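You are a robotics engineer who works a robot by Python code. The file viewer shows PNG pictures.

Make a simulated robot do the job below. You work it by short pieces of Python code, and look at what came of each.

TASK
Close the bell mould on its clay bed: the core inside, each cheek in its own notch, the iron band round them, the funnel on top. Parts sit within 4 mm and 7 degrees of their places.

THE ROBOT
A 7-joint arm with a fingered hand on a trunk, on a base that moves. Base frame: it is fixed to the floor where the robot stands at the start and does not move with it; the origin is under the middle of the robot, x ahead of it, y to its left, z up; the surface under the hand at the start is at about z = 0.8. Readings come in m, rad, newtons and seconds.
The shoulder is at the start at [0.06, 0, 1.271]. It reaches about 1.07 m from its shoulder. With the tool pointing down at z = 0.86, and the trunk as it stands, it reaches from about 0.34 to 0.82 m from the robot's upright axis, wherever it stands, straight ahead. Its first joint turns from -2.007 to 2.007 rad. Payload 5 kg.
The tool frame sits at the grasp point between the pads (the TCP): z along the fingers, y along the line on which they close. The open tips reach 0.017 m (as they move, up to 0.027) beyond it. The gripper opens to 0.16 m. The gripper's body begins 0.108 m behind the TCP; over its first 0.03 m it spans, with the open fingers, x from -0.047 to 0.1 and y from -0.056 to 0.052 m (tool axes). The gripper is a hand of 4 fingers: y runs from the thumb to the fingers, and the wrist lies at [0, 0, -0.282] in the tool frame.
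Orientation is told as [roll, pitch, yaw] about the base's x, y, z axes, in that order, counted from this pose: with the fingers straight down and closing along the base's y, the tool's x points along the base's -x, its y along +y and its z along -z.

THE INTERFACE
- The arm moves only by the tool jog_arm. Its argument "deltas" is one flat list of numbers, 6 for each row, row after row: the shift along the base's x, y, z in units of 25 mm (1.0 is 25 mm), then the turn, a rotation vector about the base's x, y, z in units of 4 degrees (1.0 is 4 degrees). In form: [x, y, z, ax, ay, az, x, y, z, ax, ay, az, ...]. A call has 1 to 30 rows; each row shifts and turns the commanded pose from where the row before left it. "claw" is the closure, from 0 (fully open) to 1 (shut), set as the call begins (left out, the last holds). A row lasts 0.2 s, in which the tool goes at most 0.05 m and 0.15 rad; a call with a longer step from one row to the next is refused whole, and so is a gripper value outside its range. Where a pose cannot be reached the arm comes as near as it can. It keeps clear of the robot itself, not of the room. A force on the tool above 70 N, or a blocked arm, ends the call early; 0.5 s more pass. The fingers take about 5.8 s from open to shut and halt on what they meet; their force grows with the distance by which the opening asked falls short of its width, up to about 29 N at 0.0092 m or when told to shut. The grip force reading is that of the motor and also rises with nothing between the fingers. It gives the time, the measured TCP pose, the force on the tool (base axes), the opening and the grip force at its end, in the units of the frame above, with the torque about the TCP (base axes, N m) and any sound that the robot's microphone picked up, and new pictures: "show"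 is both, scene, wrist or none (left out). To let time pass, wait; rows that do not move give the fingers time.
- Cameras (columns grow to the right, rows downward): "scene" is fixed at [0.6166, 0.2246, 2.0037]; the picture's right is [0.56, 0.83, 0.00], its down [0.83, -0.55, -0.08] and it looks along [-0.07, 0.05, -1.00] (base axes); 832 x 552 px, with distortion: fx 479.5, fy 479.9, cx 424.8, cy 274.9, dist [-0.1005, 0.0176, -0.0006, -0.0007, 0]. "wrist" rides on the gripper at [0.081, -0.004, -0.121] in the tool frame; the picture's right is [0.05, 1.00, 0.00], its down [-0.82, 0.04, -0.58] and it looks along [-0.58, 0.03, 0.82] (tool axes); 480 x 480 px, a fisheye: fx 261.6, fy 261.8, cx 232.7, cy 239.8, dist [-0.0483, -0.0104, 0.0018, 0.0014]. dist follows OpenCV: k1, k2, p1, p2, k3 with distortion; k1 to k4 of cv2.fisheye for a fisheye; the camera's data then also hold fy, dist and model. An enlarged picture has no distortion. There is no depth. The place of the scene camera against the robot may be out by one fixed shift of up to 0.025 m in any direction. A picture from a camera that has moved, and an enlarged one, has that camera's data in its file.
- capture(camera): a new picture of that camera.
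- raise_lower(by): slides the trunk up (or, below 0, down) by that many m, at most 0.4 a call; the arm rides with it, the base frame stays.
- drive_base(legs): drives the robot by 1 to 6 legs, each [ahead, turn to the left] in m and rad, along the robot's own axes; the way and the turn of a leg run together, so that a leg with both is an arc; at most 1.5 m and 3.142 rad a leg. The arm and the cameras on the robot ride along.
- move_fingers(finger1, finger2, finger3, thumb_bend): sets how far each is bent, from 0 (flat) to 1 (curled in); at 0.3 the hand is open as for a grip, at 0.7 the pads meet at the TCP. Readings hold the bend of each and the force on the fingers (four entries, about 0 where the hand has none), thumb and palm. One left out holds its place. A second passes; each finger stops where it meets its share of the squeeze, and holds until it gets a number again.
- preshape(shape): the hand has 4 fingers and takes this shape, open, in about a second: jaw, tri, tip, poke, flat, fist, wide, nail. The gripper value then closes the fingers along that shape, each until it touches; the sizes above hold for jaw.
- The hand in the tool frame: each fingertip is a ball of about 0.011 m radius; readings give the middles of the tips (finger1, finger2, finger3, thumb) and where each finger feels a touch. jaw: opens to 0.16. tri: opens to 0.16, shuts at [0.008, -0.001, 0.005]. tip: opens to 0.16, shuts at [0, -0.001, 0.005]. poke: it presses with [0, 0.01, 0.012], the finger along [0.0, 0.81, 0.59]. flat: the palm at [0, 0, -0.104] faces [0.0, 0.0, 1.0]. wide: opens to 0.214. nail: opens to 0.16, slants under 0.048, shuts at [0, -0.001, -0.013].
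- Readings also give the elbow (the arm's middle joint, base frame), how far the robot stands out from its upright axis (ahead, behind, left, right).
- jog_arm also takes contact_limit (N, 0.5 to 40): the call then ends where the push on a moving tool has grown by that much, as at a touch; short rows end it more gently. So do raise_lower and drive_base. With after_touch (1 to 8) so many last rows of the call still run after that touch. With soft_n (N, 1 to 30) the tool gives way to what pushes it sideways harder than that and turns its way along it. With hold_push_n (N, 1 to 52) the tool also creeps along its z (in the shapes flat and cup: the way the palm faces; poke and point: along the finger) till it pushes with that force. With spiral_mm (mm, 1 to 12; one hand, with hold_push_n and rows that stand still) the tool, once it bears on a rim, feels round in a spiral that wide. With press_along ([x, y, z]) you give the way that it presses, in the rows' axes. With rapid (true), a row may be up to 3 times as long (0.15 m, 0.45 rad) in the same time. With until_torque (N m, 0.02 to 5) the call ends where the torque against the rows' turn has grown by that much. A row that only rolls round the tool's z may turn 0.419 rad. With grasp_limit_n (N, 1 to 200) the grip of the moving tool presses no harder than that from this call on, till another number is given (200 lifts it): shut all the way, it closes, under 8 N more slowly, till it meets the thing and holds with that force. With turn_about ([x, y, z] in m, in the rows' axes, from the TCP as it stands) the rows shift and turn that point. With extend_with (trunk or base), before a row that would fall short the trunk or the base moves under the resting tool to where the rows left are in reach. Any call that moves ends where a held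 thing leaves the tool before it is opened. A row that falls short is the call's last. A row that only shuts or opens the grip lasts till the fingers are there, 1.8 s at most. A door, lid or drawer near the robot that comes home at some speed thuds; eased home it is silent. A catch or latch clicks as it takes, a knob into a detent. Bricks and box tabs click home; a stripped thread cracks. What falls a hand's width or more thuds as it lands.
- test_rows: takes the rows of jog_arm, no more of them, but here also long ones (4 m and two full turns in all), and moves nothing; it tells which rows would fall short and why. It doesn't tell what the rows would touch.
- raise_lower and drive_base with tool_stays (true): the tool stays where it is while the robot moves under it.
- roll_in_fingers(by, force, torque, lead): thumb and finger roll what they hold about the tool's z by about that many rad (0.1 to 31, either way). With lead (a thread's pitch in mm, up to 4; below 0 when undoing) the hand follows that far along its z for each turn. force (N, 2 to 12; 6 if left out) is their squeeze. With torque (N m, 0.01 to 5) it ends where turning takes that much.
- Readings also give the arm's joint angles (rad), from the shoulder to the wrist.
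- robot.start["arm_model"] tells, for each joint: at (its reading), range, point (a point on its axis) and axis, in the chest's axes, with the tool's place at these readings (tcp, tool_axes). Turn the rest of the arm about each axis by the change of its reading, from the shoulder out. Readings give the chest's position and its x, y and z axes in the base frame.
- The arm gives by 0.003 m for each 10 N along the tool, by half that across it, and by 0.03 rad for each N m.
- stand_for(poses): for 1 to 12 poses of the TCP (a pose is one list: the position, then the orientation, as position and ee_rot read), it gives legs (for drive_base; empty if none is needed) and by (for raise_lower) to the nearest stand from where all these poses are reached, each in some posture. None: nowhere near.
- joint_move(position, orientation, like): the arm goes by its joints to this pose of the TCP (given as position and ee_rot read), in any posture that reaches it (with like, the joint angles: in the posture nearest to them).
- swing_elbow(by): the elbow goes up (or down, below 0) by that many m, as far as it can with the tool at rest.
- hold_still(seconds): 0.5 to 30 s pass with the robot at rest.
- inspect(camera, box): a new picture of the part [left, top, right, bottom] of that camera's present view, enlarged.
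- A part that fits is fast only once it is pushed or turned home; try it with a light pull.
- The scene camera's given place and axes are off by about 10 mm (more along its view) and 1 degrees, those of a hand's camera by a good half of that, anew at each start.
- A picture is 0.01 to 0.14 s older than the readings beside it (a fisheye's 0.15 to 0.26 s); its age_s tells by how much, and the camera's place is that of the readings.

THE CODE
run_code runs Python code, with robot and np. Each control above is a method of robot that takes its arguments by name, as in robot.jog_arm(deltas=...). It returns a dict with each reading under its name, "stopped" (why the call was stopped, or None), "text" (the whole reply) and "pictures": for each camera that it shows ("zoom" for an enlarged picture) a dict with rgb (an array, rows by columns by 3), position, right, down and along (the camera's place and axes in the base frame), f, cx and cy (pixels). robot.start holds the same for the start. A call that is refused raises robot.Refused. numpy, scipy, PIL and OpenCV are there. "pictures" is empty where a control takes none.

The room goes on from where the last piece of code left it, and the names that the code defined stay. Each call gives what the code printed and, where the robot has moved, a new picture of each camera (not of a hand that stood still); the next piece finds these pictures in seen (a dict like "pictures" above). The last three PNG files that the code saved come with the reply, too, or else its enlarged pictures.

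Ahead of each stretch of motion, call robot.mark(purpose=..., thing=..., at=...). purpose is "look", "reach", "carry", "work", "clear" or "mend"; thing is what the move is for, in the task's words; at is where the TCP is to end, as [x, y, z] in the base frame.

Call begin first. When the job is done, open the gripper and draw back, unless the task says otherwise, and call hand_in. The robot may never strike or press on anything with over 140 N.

Request:
begin()

```text
The code runs in /workdir/runs/start0.
time_s: 0.0
position: [0.4959, -0.184, 1.0502]
ee_rot: [-0.001, -0.001, 0.001]
force: [1.1, 0.8, -0.7]
moment: [-0.02, 0.03, 0.0]
opening: 0.16
gripper_force: 0.1
shape: jaw
bend: [0.3, 0.3, 0.3, 0.3]
finger forces: [0.1, 0.0, 0.0, 0.0, 0.0, 0.0]
fingertips: [[0.0303, 0.09, 0.0064], [-0.0008, 0.0894, 0.0067], [-0.0299, 0.0906, 0.0077], [-0.0003, -0.0922, 0.0037]]
joint angles: [0.497, 0.412, 0.115, 2.04, -0.281, 0.805, -2.117]
elbow: [0.2319, -0.0876, 1.6088]
trunk travel left (down, up): [-0.88, 0.11]
robot x, y, heading: [0.002, -0.0002, -0.001]
stands out: [0.558, 0.302, 0.345, 0.345]
chest position: [-0.0002, 0.0005, 1.2698]
chest axes: [[1.0, 0.0, 0.0], [0.0, 1.0, 0.0], [0.0, 0.0, 1.0]]
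at 0 s; pictures: scene, wrist
```

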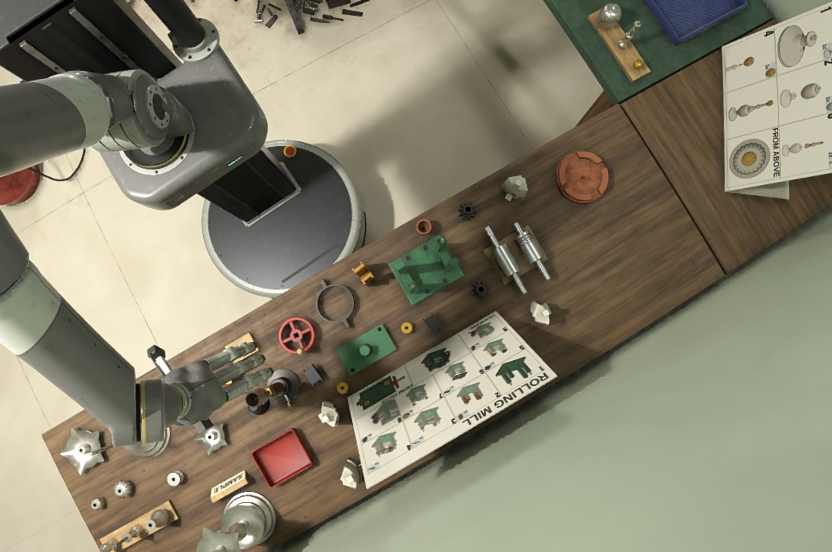

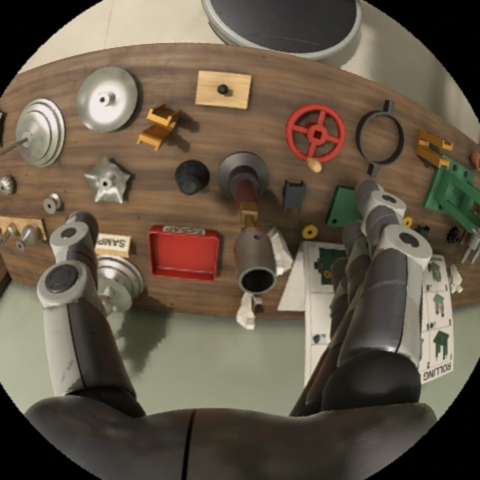

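```python
import json
from PIL import Image
print(robot.start.keys())
for k,v in robot.start.items():
    if k!='pictures': print(k, v)
for c,p in robot.start['pictures'].items():
    print(c, {k:v for k,v in p.items() if k!='rgb'})
r=robot.inspect(camera='scene', box=[480,130,640,240])
print(r['text']); print({k:v for k,v in r['pictures']['zoom'].items() if k!='rgb'}, r['pictures']['zoom']['rgb'].shape)
r=robot.inspect(camera='scene', box=[290,190,510,350])
r=robot.inspect(camera='scene', box=[200,330,420,500])
```

```text
dict_keys(['stopped', 'text', 'time_s', 'position', 'ee_rot', 'force', 'moment', 'opening', 'gripper_force', 'shape', 'bend', 'finger forces', 'fingertips', 'joint angles', 'elbow', 'trunk travel left (down, up)', 'robot x, y, heading', 'stands out', 'chest position', 'chest axes', 'pictures', 'arm_model'])
stopped None
text time_s: 0.0
position: [0.4959, -0.184, 1.0502]
ee_rot: [-0.001, -0.001, 0.001]
force: [1.1, 0.8, -0.7]
moment: [-0.02, 0.03, 0.0]
opening: 0.16
gripper_force: 0.1
shape: jaw
bend: [0.3, 0.3, 0.3, 0.3]
finger forces: [0.1, 0.0, 0.0, 0.0, 0.0, 0.0]
fingertips: [[0.0303, 0.09, 0.0064], [-0.0008, 0.0894, 0.0067], [-0.0299, 0.0906, 0.0077], [-0.0003, -0.0922, 0.0037]]
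joint angles: [0.497, 0.412, 0.115, 2.04, -0.281, 0.805, -2.117]
elbow: [0.2319, -0.0876, 1.6088]
trunk travel left (down, up): [-0.88, 0.11]
robot x, y, heading: [0.002, -0.0002, -0.001]
stands out: [0.558, 0.302, 0.345, 0.345]
chest position: [-0.0002, 0.0005, 1.2698]
chest axes: [[1.0, 0.0, 0.0], [0.0, 1.0, 0.0], [0.0, 0.0, 1.0]]
time_s 0.0
position [0.4959, -0.184, 1.0502]
ee_rot [-0.001, -0.001, 0.001]
force [1.1, 0.8, -0.7]
moment [-0.02, 0.03, 0.0]
opening 0.16
gripper_force 0.1
shape jaw
bend [0.3, 0.3, 0.3, 0.3]
finger forces [0.1, 0.0, 0.0, 0.0, 0.0, 0.0]
fingertips [[0.0303, 0.09, 0.0064], [-0.0008, 0.0894, 0.0067], [-0.0299, 0.0906, 0.0077], [-0.0003, -0.0922, 0.0037]]
joint angles [0.497, 0.412, 0.115, 2.04, -0.281, 0.805, -2.117]
elbow [0.2319, -0.0876, 1.6088]
trunk travel left (down, up) [-0.88, 0.11]
robot x, y, heading [0.002, -0.0002, -0.001]
stands out [0.558, 0.302, 0.345, 0.345]
chest position [-0.0002, 0.0005, 1.2698]
chest axes [[1.0, 0.0, 0.0], [0.0, 1.0, 0.0], [0.0, 0.0, 1.0]]
arm_model {'at': [0.49777, 0.41225, 0.11537, 2.04064, -0.28152, 0.80529, -2.11761], 'range': [[-1.95477, 1.95477], [-0.31416, 2.70526], [-2.56563, 2.56563], [0.03491, 2.56563], [-2.86234, 2.86234], [-2.86234, 2.86234], [-3.00197, 3.00197]], 'point': [[0.0599, 0.0, -0.0999], [0.0599, 0.0, 0.0001], [0.1008, -0.0222, 0.1064], [0.2299, -0.0872, 0.3388], [0.3334, -0.1264, 0.2672], [0.4945, -0.1827, 0.0614], [0.4946, -0.1827, -0.0086]], 'axis': [[0.0, 0.0, -1.0], [0.4774, 0.8787, 0.0], [0.352, -0.1913, 0.9163], [0.3816, 0.9232, 0.0461], [0.6027, -0.2107, -0.7697], [0.4503, 0.7399, -0.4998], [0.0003, 0.0003, -1.0]], 'slides': [False, False, False, False, False, False, False], 'tcp': [0.4946, -0.1826, -0.2203], 'tool_axes': [[-1.0, -0.0001, -0.0003], [-0.0001, 1.0, 0.0003], [0.0003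, 0.0003, -1.0]]}
scene {'position': array([0.6166, 0.2246, 2.0037]), 'right': array([0.5559, 0.8312, 0.    ]), 'down': array([ 0.8283, -0.554 , -0.0836]), 'along': array([-0.0695,  0.0464, -0.9965]), 'f': 479.5, 'cx': 424.8, 'cy': 274.9, 'fy': 479.9, 'dist': array([-0.1005,  0.0176, -0.0006, -0.0007,  0.    ]), 'model': 'radial', 'age_s': 0.105}
wrist {'position': array([ 0.4146, -0.1873,  1.1714]), 'right': array([-5.170e-02,  9.987e-01,  2.000e-04]), 'down': array([0.8154, 0.0421, 0.5773]), 'along': array([ 0.5765,  0.03  , -0.8165]), 'f': 261.6, 'cx': 232.7, 'cy': 239.8, 'fy': 261.8, 'dist': array([-0.0483, -0.0104,  0.0018,  0.0014]), 'model': 'fisheye', 'age_s': 0.186}
4.82 times; it has an f, cx and cy of its own
{'position': array([0.6166, 0.2246, 2.0037]), 'right': array([0.5559, 0.8312, 0.    ]), 'down': array([ 0.8283, -0.554 , -0.0836]), 'along': array([-0.0695,  0.0464, -0.9965]), 'f': 2311.0, 'cx': -252.1, 'cy': 718.5, 'age_s': 0.105} (550, 832, 3)
at 0 s; pictures: 002_zoom.png, 003_zoom.png, 004_zoom.png
```

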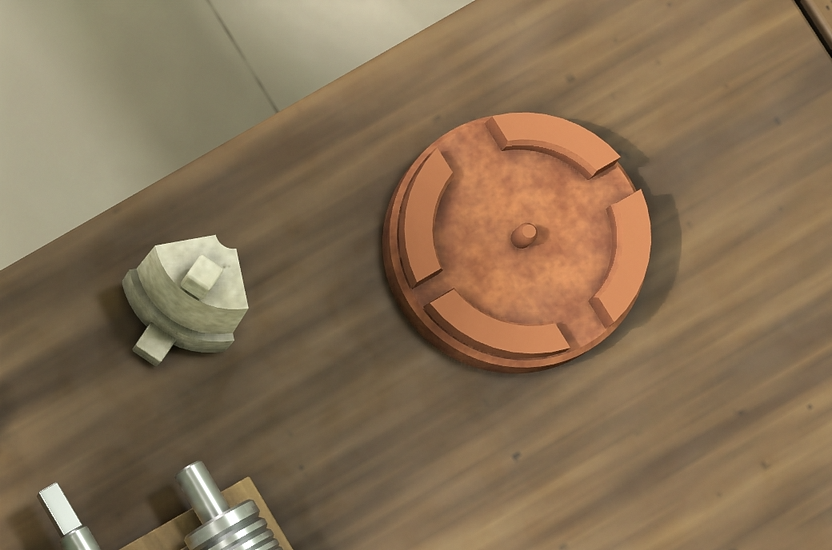

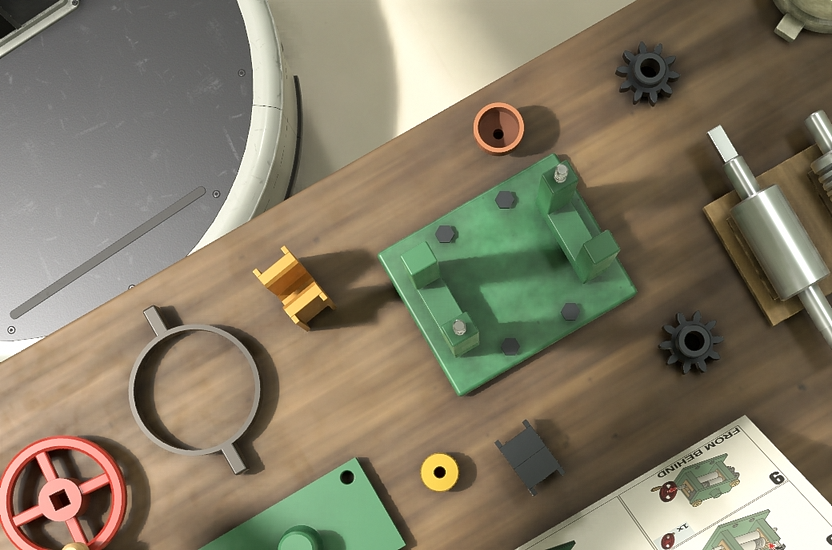

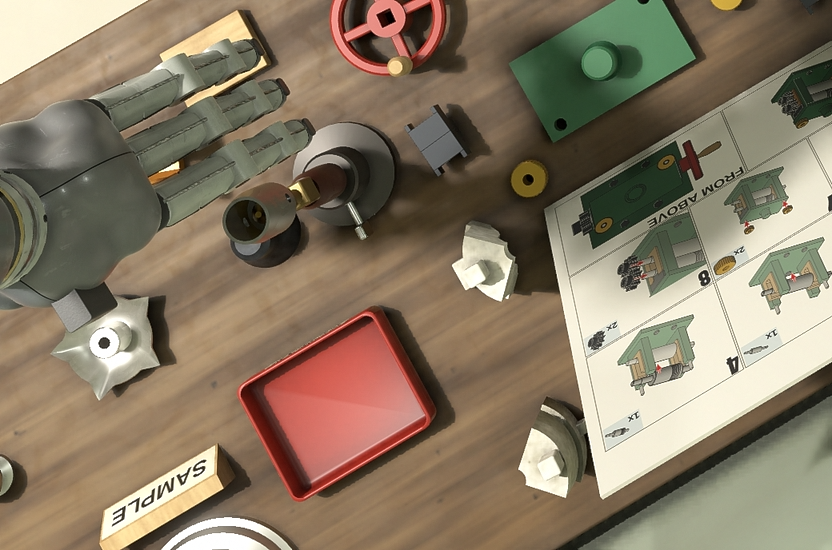

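```python
import cv2, os
print(os.getcwd())
Z={}
def zoom(name,cam,cx,cy,w,h=None):
    if h is None: h=w*552/832 if cam=='scene' else w
    r=robot.inspect(camera=cam, box=[int(cx-w/2),int(cy-h/2),int(cx+w/2),int(cy+h/2)])
    p=r['pictures']['zoom']; Z[name]=p
    Image.fromarray(p['rgb']).save(name+'.png')
    print(name, r['text'], p['rgb'].shape, p['f'],p['cx'],p['cy'])
    return p
zoom('bed','scene',582,177,100)
zoom('chA','scene',515,187,70)
zoom('chB','scene',541,313,70)
zoom('chC','scene',328,414,70)
zoom('chD','scene',351,474,70)
zoom('core','scene',265,395,100)
zoom('band','scene',336,303,100)
zoom('funnel','scene',424,227,70)
zoom('w_core','wrist',215,190,130)
zoom('w_ch','wrist',265,275,130)
```

```text
/workdir/runs/start0
bed 7.86 times; it has an f, cx and cy of its own (550, 832, 3) 3770.6 -846.0 1063.7
chA 11.43 times; it has an f, cx and cy of its own (550, 832, 3) 5479.2 -624.9 1293.3
chB 11.56 times; it has an f, cx and cy of its own (550, 832, 3) 5542.8 -939.9 -164.0
chC 11.17 times; it has an f, cx and cy of its own (550, 832, 3) 5356.3 1513.6 -1294.3
chD 10.89 times; it has an f, cx and cy of its own (550, 832, 3) 5219.7 1238.0 -1933.0
core 7.76 times; it has an f, cx and cy of its own (550, 832, 3) 3721.6 1683.6 -673.5
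band 8.14 times; it has an f, cx and cy of its own (550, 832, 3) 3904.1 1144.4 47.9
funnel 11.67 times; it has an f, cx and cy of its own (550, 832, 3) 5596.9 425.6 840.5
w_core 3.30 times; it has an f, cx and cy of its own (480, 480, 3) 862.4 308.4 427.7
w_ch 3.32 times; it has an f, cx and cy of its own (480, 480, 3) 868.1 115.7 105.0
at 0 s; pictures: funnel.png, w_core.png, w_ch.png
```

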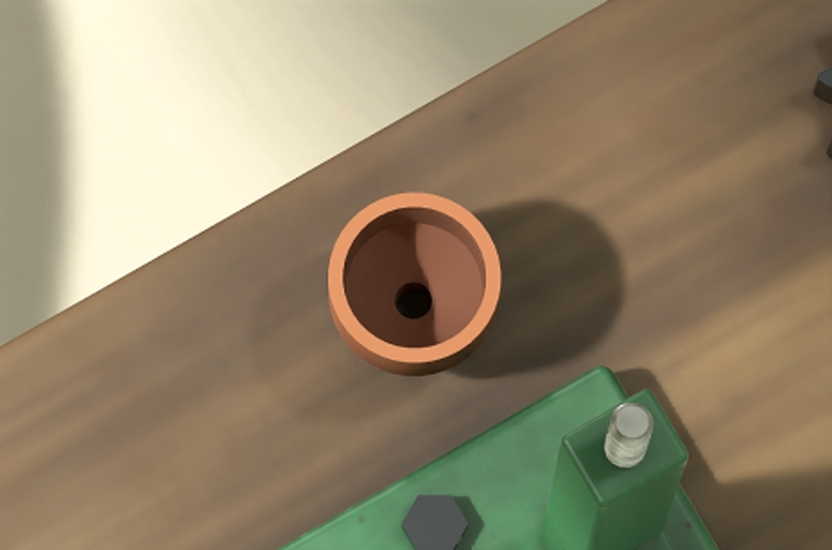

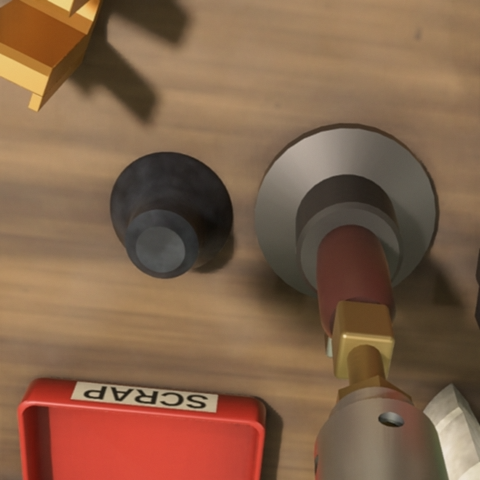

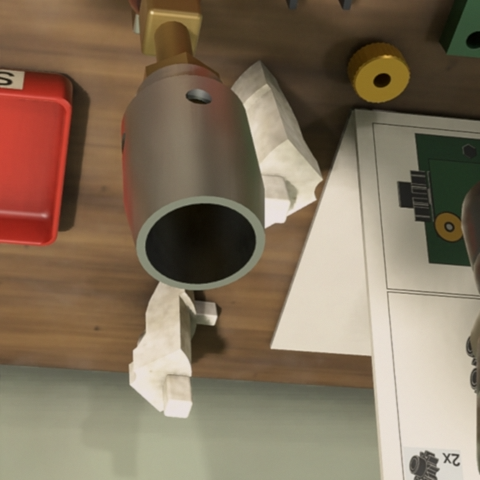

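View /workdir/runs/start0/bed.png

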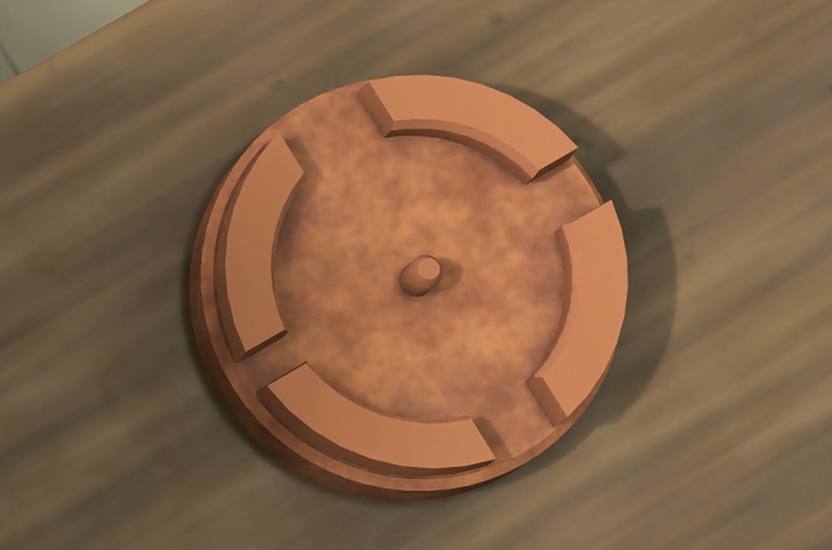

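View /workdir/runs/start0/chA.png

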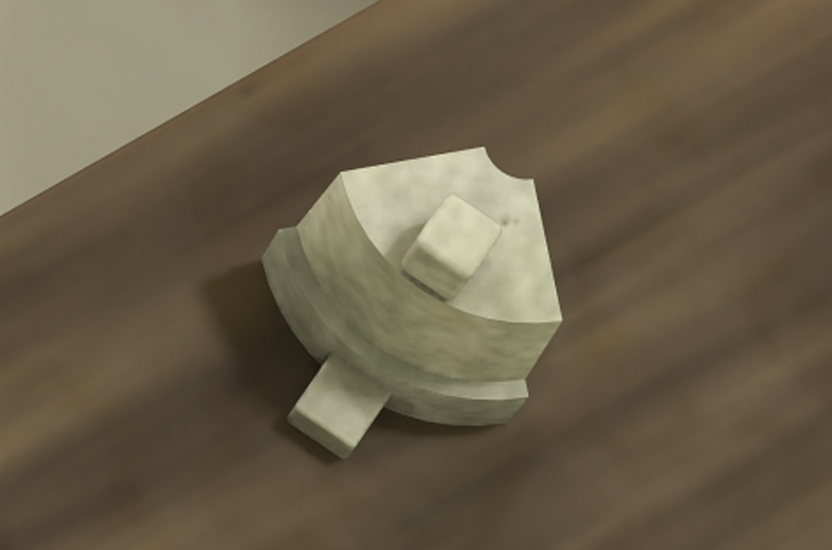

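View /workdir/runs/start0/chB.png

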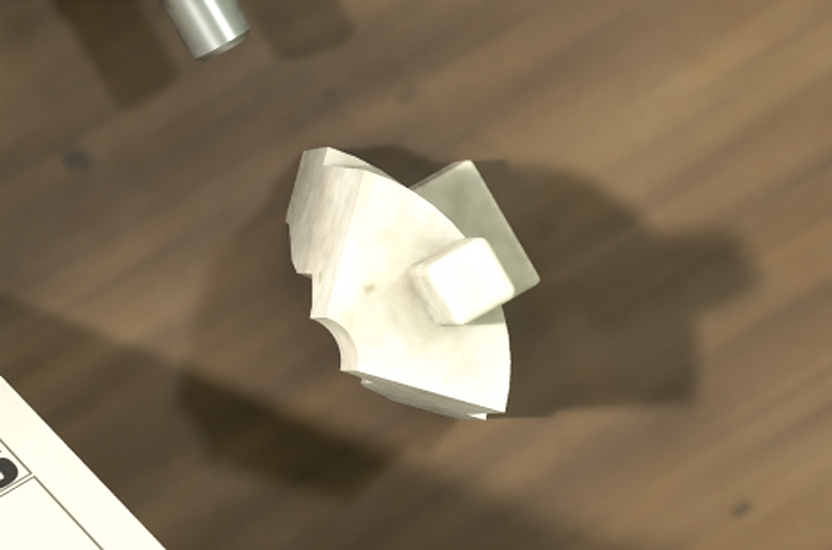

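View /workdir/runs/start0/chC.png

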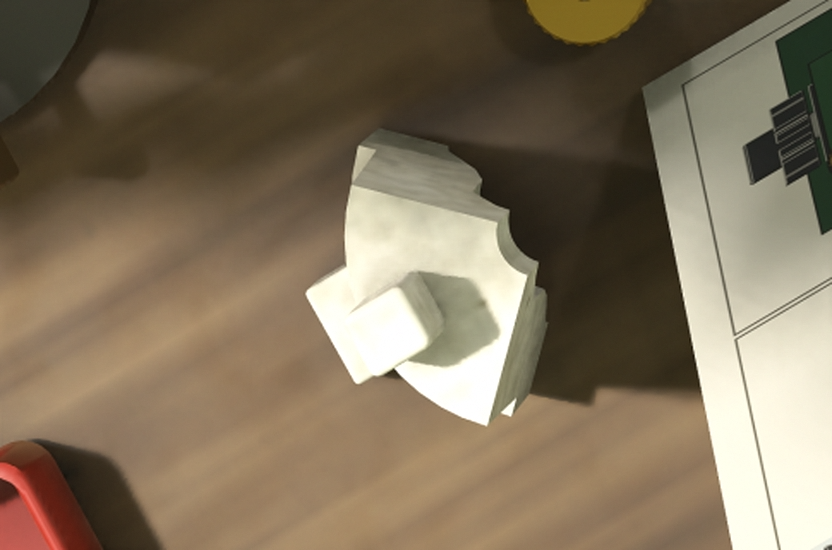

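View /workdir/runs/start0/chD.png

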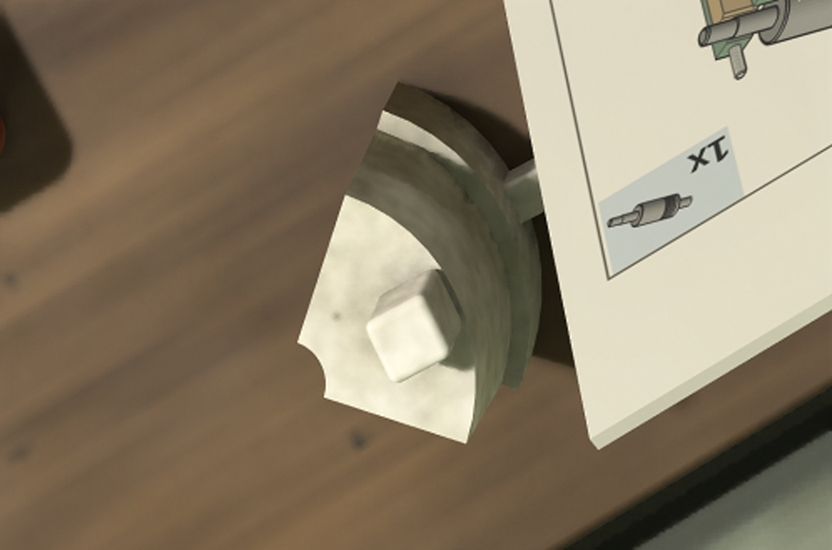

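View /workdir/runs/start0/core.png

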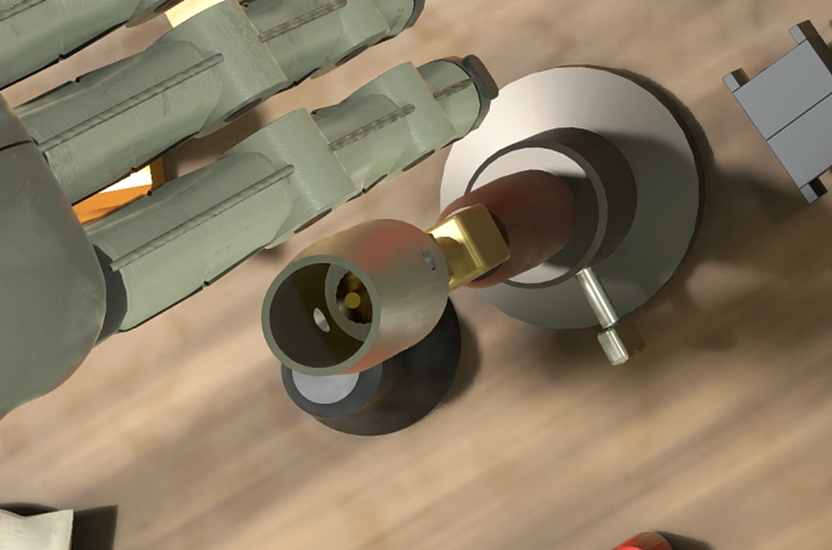

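View /workdir/runs/start0/band.png

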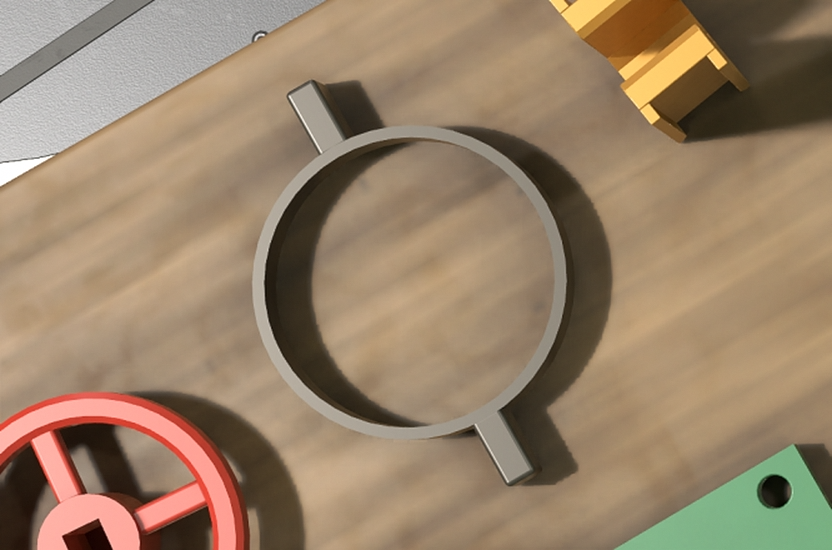

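```python
np.set_printoptions(precision=4,suppress=True,linewidth=160)
from scipy.spatial.transform import Rotation as Rot
from scipy.optimize import least_squares
def camR(p):
    M=np.array([p['right'],p['down'],p['along']],float).T
    U,S,Vt=np.linalg.svd(M); return U@Vt
def norm_pt(p,u,v):
    f=p['f']; fy=p.get('fy',f)
    if 'dist' in p and p['dist'] is not None:
        K=np.array([[f,0,p['cx']],[0,fy,p['cy']],[0,0,1]],float)
        pt=np.array([[[u,v]]],float)
        if p.get('model')=='fisheye':
            x,y=cv2.fisheye.undistortPoints(pt,K,np.array(p['dist'],float))[0,0]
        else:
            x,y=cv2.undistortPointsIter(pt,K,np.array(p['dist'],float),None,None,(3,100,1e-10))[0,0] if hasattr(cv2,'undistortPointsIter') else cv2.undistortPoints(pt,K,np.array(p['dist'],float))[0,0]
    else:
        x=(u-p['cx'])/f; y=(v-p['cy'])/fy
    return np.array([x,y,1.0])
def ray(p,u,v):
    d=camR(p)@norm_pt(p,u,v); return np.array(p['position'],float), d/np.linalg.norm(d)
def onz(p,u,v,z):
    o,d=ray(p,u,v); return o+d*(z-o[2])/d[2]
def proj(p,P):
    P=np.atleast_2d(np.array(P,float)); c=(P-np.array(p['position']))@camR(p)
    f=p['f']; fy=p.get('fy',f)
    if 'dist' in p and p['dist'] is not None:
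        K=np.array([[f,0,p['cx']],[0,fy,p['cy']],[0,0,1]],float)
        if p.get('model')=='fisheye':
            return cv2.fisheye.projectPoints(c[None],np.zeros(3),np.zeros(3),K,np.array(p['dist'],float))[0][0]
        return cv2.projectPoints(c,np.zeros(3),np.zeros(3),K,np.array(p['dist'],float))[0][:,0]
    return np.stack([f*c[:,0]/c[:,2]+p['cx'],fy*c[:,1]/c[:,2]+p['cy']],1)
def tri(obs):
    A=np.zeros((3,3));b=np.zeros(3);rs=[ray(*o) for o in obs]
    for o,d in rs:
        M=np.eye(3)-np.outer(d,d);A+=M;b+=M@o
    X=np.linalg.solve(A,b)
    return X,[float(np.linalg.norm(np.cross(X-o,d))) for o,d in rs]
S0=robot.start['pictures']['scene'];W0=robot.start['pictures']['wrist']
print('core top',tri([(Z['core'],325,374),(Z['w_core'],160,250)]))
print('torch nozzle',tri([(Z['core'],321,315),(Z['w_ch'],201,243)]))
print('yellow nut',tri([(S0,343,388),(Z['w_ch'],382,80)]))
print('bed',onz(Z['bed'],418,278,0.82))
for n,uv in [('chA',(460,237)),('chB',(470,280)),('chC',(383,330)),('chD',(407,338))]:
    print(n,onz(Z[n],*uv,0.88))
print('knobD',tri([(Z['chD'],407,338),(Z['w_ch'],178,408)]))
print('band',onz(Z['band'],409,282,0.81))
print('funnel',onz(Z['funnel'],414,277,0.83))
for uv in [(42,435),(620,104),(724,274),(290,552),(498,311),(556,377),(366,488),(347,397)]:
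    print(uv,onz(S0,*uv,0.8))
zoom('w1','wrist',370,140,130)
zoom('w2','wrist',130,130,200)
zoom('w3','wrist',260,200,200)
```

```text
core top (array([ 0.5695, -0.2463,  0.8299]), [0.004462182115192583, 0.004462182115192526])
torch nozzle (array([ 0.5636, -0.1624,  1.0207]), [0.004084700641441551, 0.004084700641441496])
yellow nut (array([ 0.6521, -0.0422,  0.8066]), [0.002770373569946879, 0.002770373569946881])
bed [0.5492 0.7572 0.82  ]
chA [0.4801 0.5889 0.88  ]
chB [0.7715 0.4637 0.88  ]
chC [ 0.6874 -0.102   0.88  ]
chD [ 0.8368 -0.1311  0.88  ]
knobD (array([ 0.8378, -0.1321,  0.8693]), [0.002436765438962751, 0.0024367654389628266])
band [0.4682 0.0537 0.81  ]
funnel [0.4336 0.344  0.83  ]
(42, 435) [ 0.3242 -0.7943  0.8   ]
(620, 104) [0.4422 0.9706 0.8   ]
(724, 274) [0.9678 0.935  0.8   ]
(290, 552) [ 0.9236 -0.3862  0.8   ]
(498, 311) [0.7104 0.383  0.8   ]
(556, 377) [0.9289 0.4114 0.8   ]
(366, 488) [ 0.8924 -0.1352  0.8   ]
(347, 397) [ 0.6784 -0.0497  0.8   ]
w1 1.65 times; it has an f, cx and cy of its own (480, 480, 3) 431.8 -124.1 515.4
w2 0.86 times; it has an f, cx and cy of its own (480, 480, 3) 224.9 482.1 482.1
w3 1.94 times; it has an f, cx and cy of its own (480, 480, 3) 507.4 164.9 346.6
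at 0 s; pictures: w1.png, w2.png, w3.png
```

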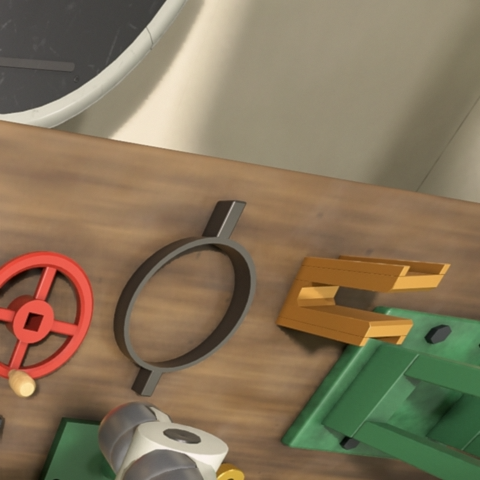

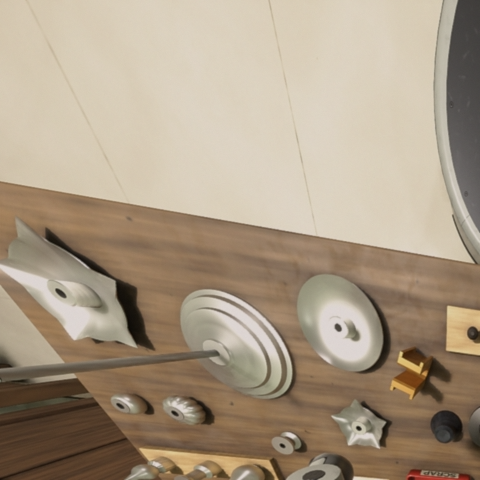

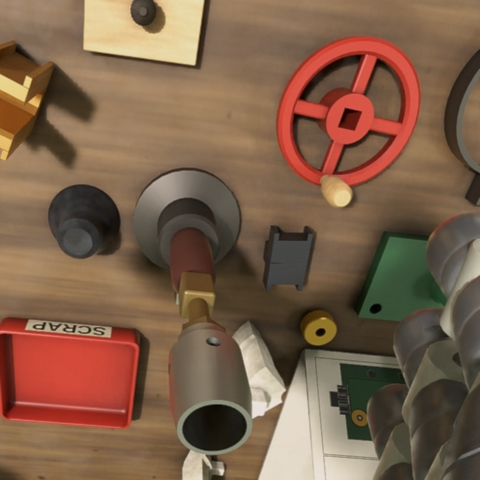

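```python
def bright(name,g=0.5,out=None):
    a=(Z[name]['rgb']/255.)**g*255
    Image.fromarray(a.astype(np.uint8)).resize((a.shape[1]*2,a.shape[0]*2),Image.BICUBIC).save((out or name+'_b')+'.png')
zoom('w_core2','wrist',192,178,56)
zoom('w_block','wrist',223,90,70)
zoom('s_robot','scene',260,180,330)
bright('w_core2')
```

```text
w_core2 6.84 times; it has an f, cx and cy of its own (480, 480, 3) 1790.6 537.2 687.3
w_block 4.28 times; it has an f, cx and cy of its own (480, 480, 3) 1120.5 293.7 1011.6
s_robot 2.36 times; it has an f, cx and cy of its own (550, 832, 3) 1131.3 830.7 515.1
at 0 s; pictures: w_block.png, s_robot.png, w_core2_b.png
```

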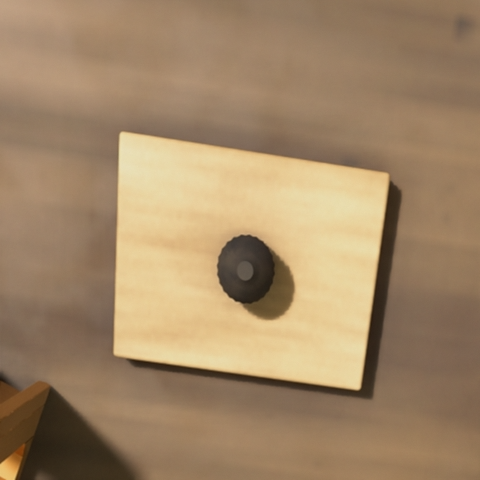

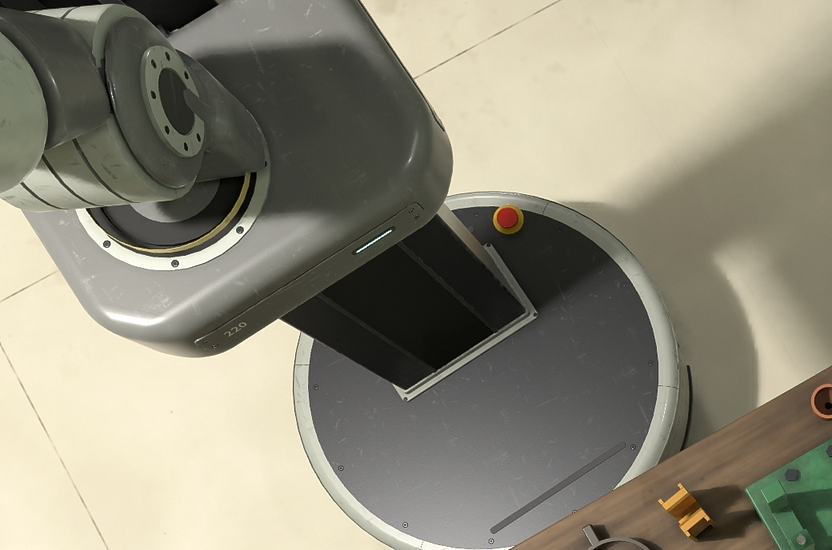

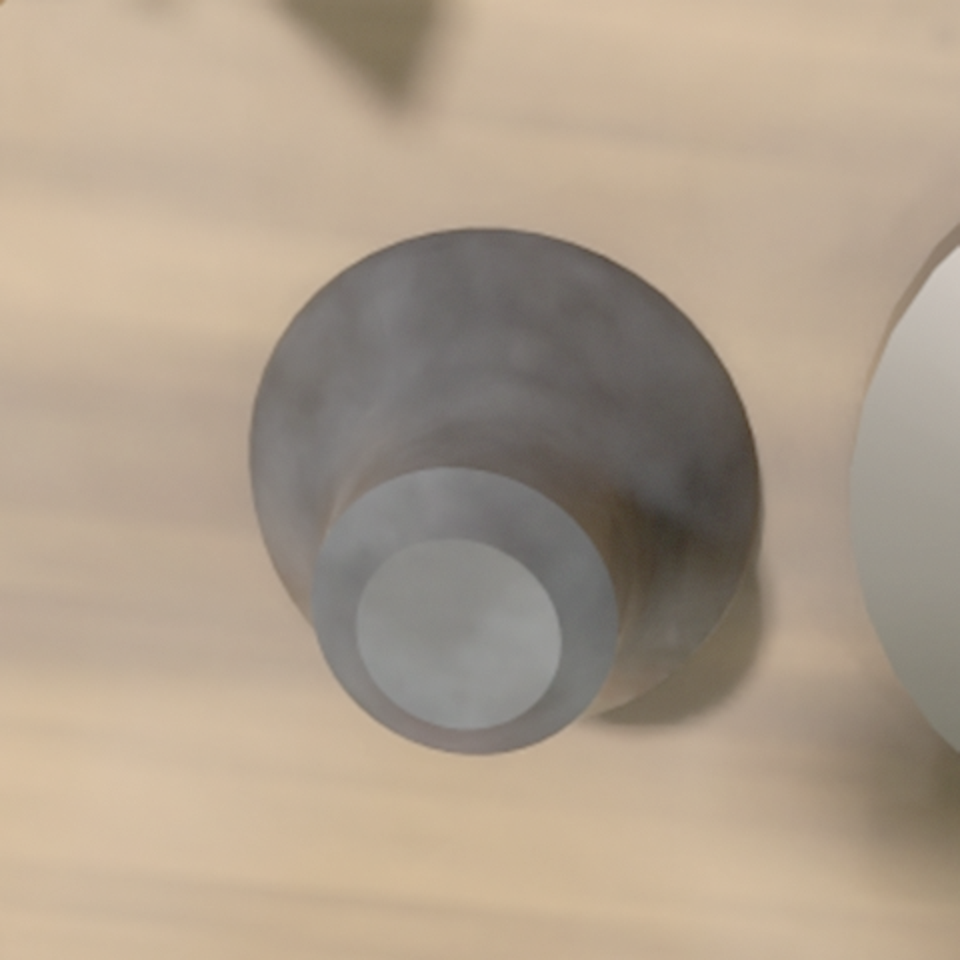

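```python
import time,pickle
def tiles(cam,boxes):
    out=[]
    for b in boxes:
        try: out.append(robot.inspect(camera=cam,box=[int(x) for x in b])['pictures']['zoom'])
        except Exception as e: print('tile',b,e)
    return out
t=time.time()
sb=[[x,y,x+180,y+120] for x in range(40,640,150) for y in range(130,440,100)]
ST0=tiles('scene',sb)
wb=[[x,y,x+130,y+130] for x in (40,130,220,310) for y in (30,130,230)]
WT0=tiles('wrist',wb)
print(time.time()-t,len(ST0),len(WT0))
def ortho(ts,x0,x1,y0,y1,z,res,pose=None):
    # rows = x, cols = y
    xs=np.arange(x0,x1,res);ys=np.arange(y0,y1,res)
    X,Y=np.meshgrid(xs,ys,indexing='ij');P=np.stack([X,Y,np.full_like(X,z)],-1)
    img=np.zeros(X.shape+(3,),np.uint8);best=np.zeros(X.shape)
    o,R=pose if pose is not None else (np.array(ts[0]['position']),camR(ts[0]))
    c=(P-o)@R
    xn=(c[...,0]/c[...,2]).astype(np.float32);yn=(c[...,1]/c[...,2]).astype(np.float32)
    for p in ts:
        u=xn*np.float32(p['f'])+np.float32(p['cx']);v=yn*np.float32(p['f'])+np.float32(p['cy'])
        h,w=p['rgb'].shape[:2]
        m=(c[...,2]>0)&(u>1)&(u<w-2)&(v>1)&(v<h-2)&(p['f']>best)
        if m.any():
            im=cv2.remap(p['rgb'],u,v,cv2.INTER_LINEAR);img[m]=im[m];best[m]=p['f']
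    return img
a=ortho(ST0,0.3,1.0,-0.8,0.95,0.8,0.001);Image.fromarray(a).save('ortho_s.png')
b=ortho(WT0,0.3,1.0,-0.8,0.95,0.8,0.001);Image.fromarray(b).save('ortho_w.png')
```

```text
25.25463032722473 16 12
at 0 s; pictures: ortho_s.png, ortho_w.png
```

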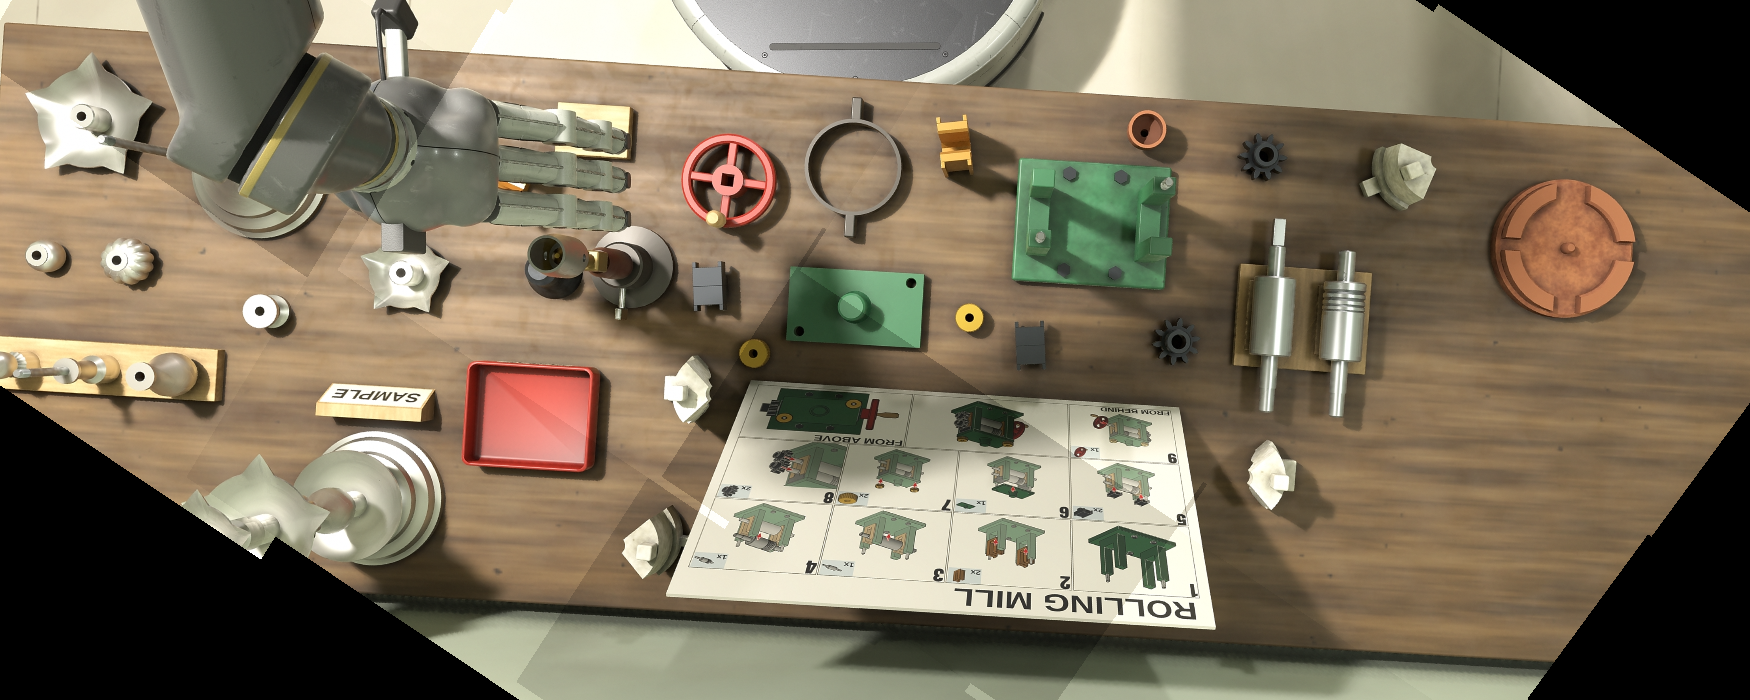

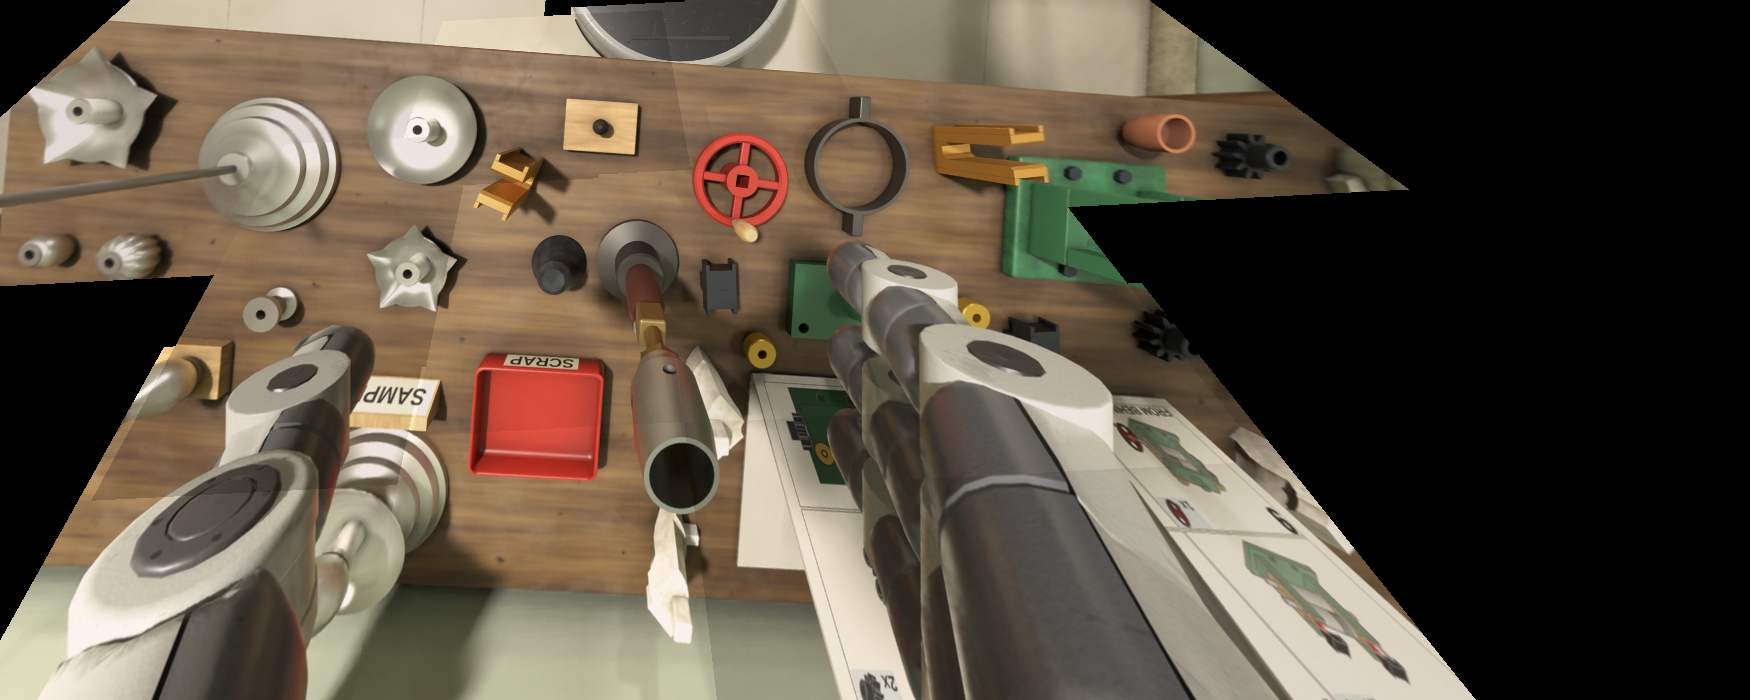

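```python
R0=np.diag([-1.,1,-1])
def Rtool(e): return Rot.from_euler('xyz',e).as_matrix()@R0
def eul(R): return Rot.from_matrix(R@R0.T).as_euler('xyz')
st=robot.start
Rt=Rtool(st['ee_rot']);pt=np.array(st['position'])
print('cam in tool',Rt.T@(W0['position']-pt)); print(Rt.T@camR(W0))
def on_toolx(p,u,v,x,Rt,pt):
    o,d=ray(p,u,v);o=Rt.T@(o-pt);d=Rt.T@d;return o+d*(x-o[0])/d[0]
for n,uv,x in [('f1 dip',(386,201),.042),('f1 pip',(408,240),.043),('th dip',(70,233),.012),('th pip',(61,277),.013)]:
    print(n,on_toolx(W0,*uv,x,Rt,pt))
print(proj(W0,[pt+Rt@np.array(f) for f in st['fingertips']]))
# triangulate from ortho pixel pairs
def o2w(c,r): return np.array([0.3+r*0.001,-0.8+c*0.001,0.8])
def tri_o(s,w,shift=np.array([-0.005,0.006,0])):
    rs=[]
    for o,P in ((S0['position']+shift,o2w(*s)+shift),(W0['position'],o2w(*w))):
        d=P-o;rs.append((o,d/np.linalg.norm(d)))
    A=np.zeros((3,3));b=np.zeros(3)
    for o,d in rs:
        M=np.eye(3)-np.outer(d,d);A+=M;b+=M@o
    return np.linalg.solve(A,b)
print('orange1 top',tri_o((966,175),(1047,183)))
print('funnel top',tri_o((1147,129),(1175,133)))
print('nozzle',tri_o((549,256),(681,474)))
print('wheel handle',tri_o((715,219),(749,235)))
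d=np.radians
poses={'core':[0.565,-0.243,0.84,0,0,d(86)],'C':[0.68,-0.10,0.87,0,0,d(-94)],'D':[0.83,-0.13,0.87,0,0,d(86)],'B':[0.77,0.465,0.87,0,0,d(-94)],'A':[0.48,0.59,0.87,0,0,d(-68)],
'band':[0.465,0.055,0.82,0,0,0],'funnel':[0.43,0.345,0.84,0,0,0],'bed':[0.55,0.76,0.86,0,0,d(86)],'bed2':[0.55,0.79,0.98,0,0,d(-94)]}
r=robot.stand_for(poses=list(poses.values()));print(r['text'])
for k in poses: print(k,robot.stand_for(poses=[poses[k]])['text'])
```

```text
cam in tool [ 0.0812 -0.0033 -0.1213]
[[ 0.0507 -0.8161 -0.5757]
 [ 0.9987  0.0407  0.0302]
 [-0.0012 -0.5765  0.8171]]
f1 dip [ 0.042   0.0663 -0.0313]
f1 pip [ 0.043   0.0573 -0.0631]
th dip [ 0.012  -0.0866 -0.0229]
th pip [ 0.013  -0.0722 -0.0568]
[[381.4186 193.2678]
 [366.6005 235.0853]
 [354.4228 267.633 ]
 [ 87.1666 225.4319]]
orange1 top [0.4745 0.1756 0.8603]
funnel top [0.4294 0.3509 0.8167]
nozzle [ 0.5622 -0.1589  1.0186]
wheel handle [ 0.5188 -0.0676  0.8469]
legs: [[0.0, 0.785], [0.3182, 0.0], [0.0, -0.785]]
by: 0.1
core legs: []
by: 0.0
C legs: []
by: -0.1
D legs: [[0.0, -0.464], [0.1677, 0.0], [0.0, 0.464]]
by: 0.0
B legs: [[0.0, 0.983], [0.2704, 0.0], [0.0, -0.983]]
by: 0.0
A legs: [[0.0, 0.785], [0.1061, 0.0], [0.0, -0.785]]
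by: 0.0
band legs: []
by: 0.0
funnel legs: []
by: 0.0
bed legs: [[0.0, 0.785], [0.3182, 0.0], [0.0, -0.785]]
by: 0.0
bed2 legs: [[0.0, 0.785], [0.3182, 0.0], [0.0, -0.785]]
by: 0.0
at 0 s; pictures: scene, wrist
```

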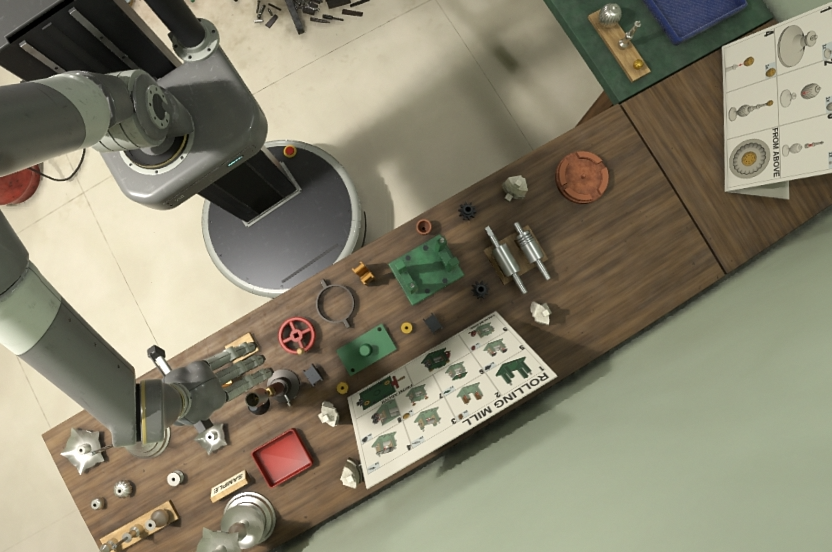

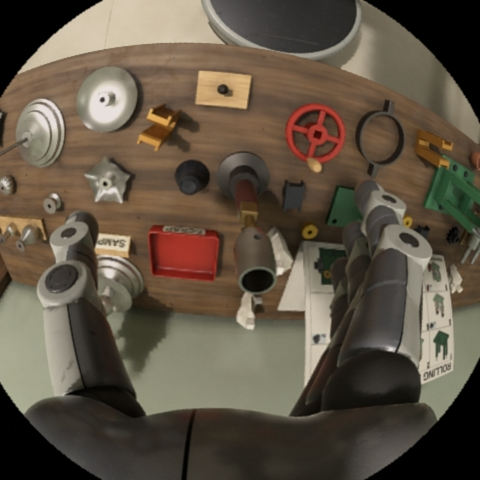

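```python
VIEWS=[dict(name='v0',pos=np.array(st['position']),rot=np.array(st['ee_rot']),tiles=WT0,full=W0,read=st)]
def show(r,keys=('stopped','time_s','position','ee_rot','force','moment','opening','gripper_force','finger forces','fingertips','joint angles','robot x, y, heading','chest position')):
    for k in keys:
        if k in r: print(k,r[k])
    for k in r:
        if k not in st and k not in ('pictures',): print('EXTRA',k,r[k])
robot.mark(purpose='reach',thing='core',at=[0.565,-0.243,0.83])
last=robot.preshape(shape='tip'); print(last['text'])
```

```text
time_s: 0.9
position: [0.4959, -0.184, 1.0502]
ee_rot: [-0.001, -0.001, 0.001]
force: [0.1, 0.1, -0.7]
moment: [-0.01, 0.01, -0.03]
opening: 0.16
gripper_force: 0.0
shape: tip
bend: [0.02, 0.3, 0.02, 0.25]
finger forces: [0.1, 0.0, 0.1, 0.1, 0.0, 0.1]
fingertips: [[0.0293, 0.1235, -0.0137], [-0.0008, 0.0894, 0.0067], [-0.0295, 0.1243, -0.0137], [0.0001, -0.0936, 0.0043]]
joint angles: [0.497, 0.412, 0.115, 2.04, -0.281, 0.805, -2.119]
elbow: [0.2319, -0.0876, 1.6088]
trunk travel left (down, up): [-0.88, 0.11]
robot x, y, heading: [0.002, -0.0002, -0.001]
stands out: [0.558, 0.302, 0.345, 0.345]
chest position: [-0.0002, 0.0005, 1.2698]
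chest axes: [[1.0, 0.0, -0.0001], [0.0, 1.0, 0.0], [0.0001, 0.0, 1.0]]
at 1 s; pictures: scene, wrist
```

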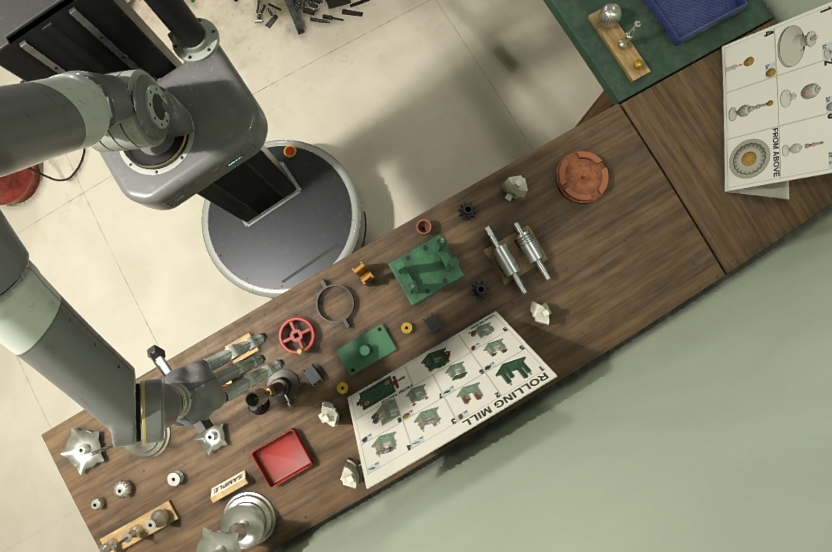

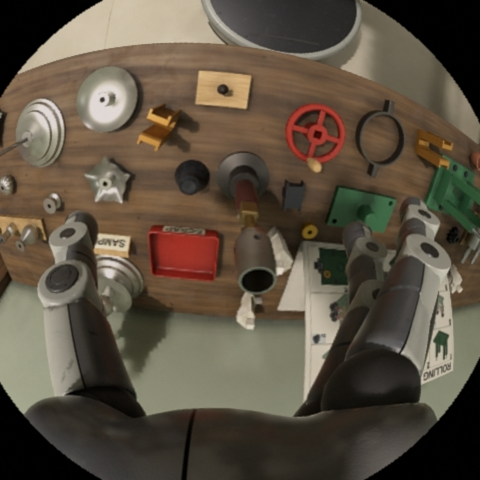

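```python
zoom('s_hand','scene',190,395,220)
zoom('s_sample','scene',220,490,180)
zoom('w_left','wrist',90,215,170)
```

```text
s_hand 3.42 times; it has an f, cx and cy of its own (550, 832, 3) 1638.3 1261.4 -157.7
s_sample 4.01 times; it has an f, cx and cy of its own (550, 832, 3) 1924.6 1285.5 -632.6
w_left 1.45 times; it has an f, cx and cy of its own (480, 480, 3) 380.2 565.5 308.6
at 1 s; pictures: s_hand.png, s_sample.png, w_left.png
```

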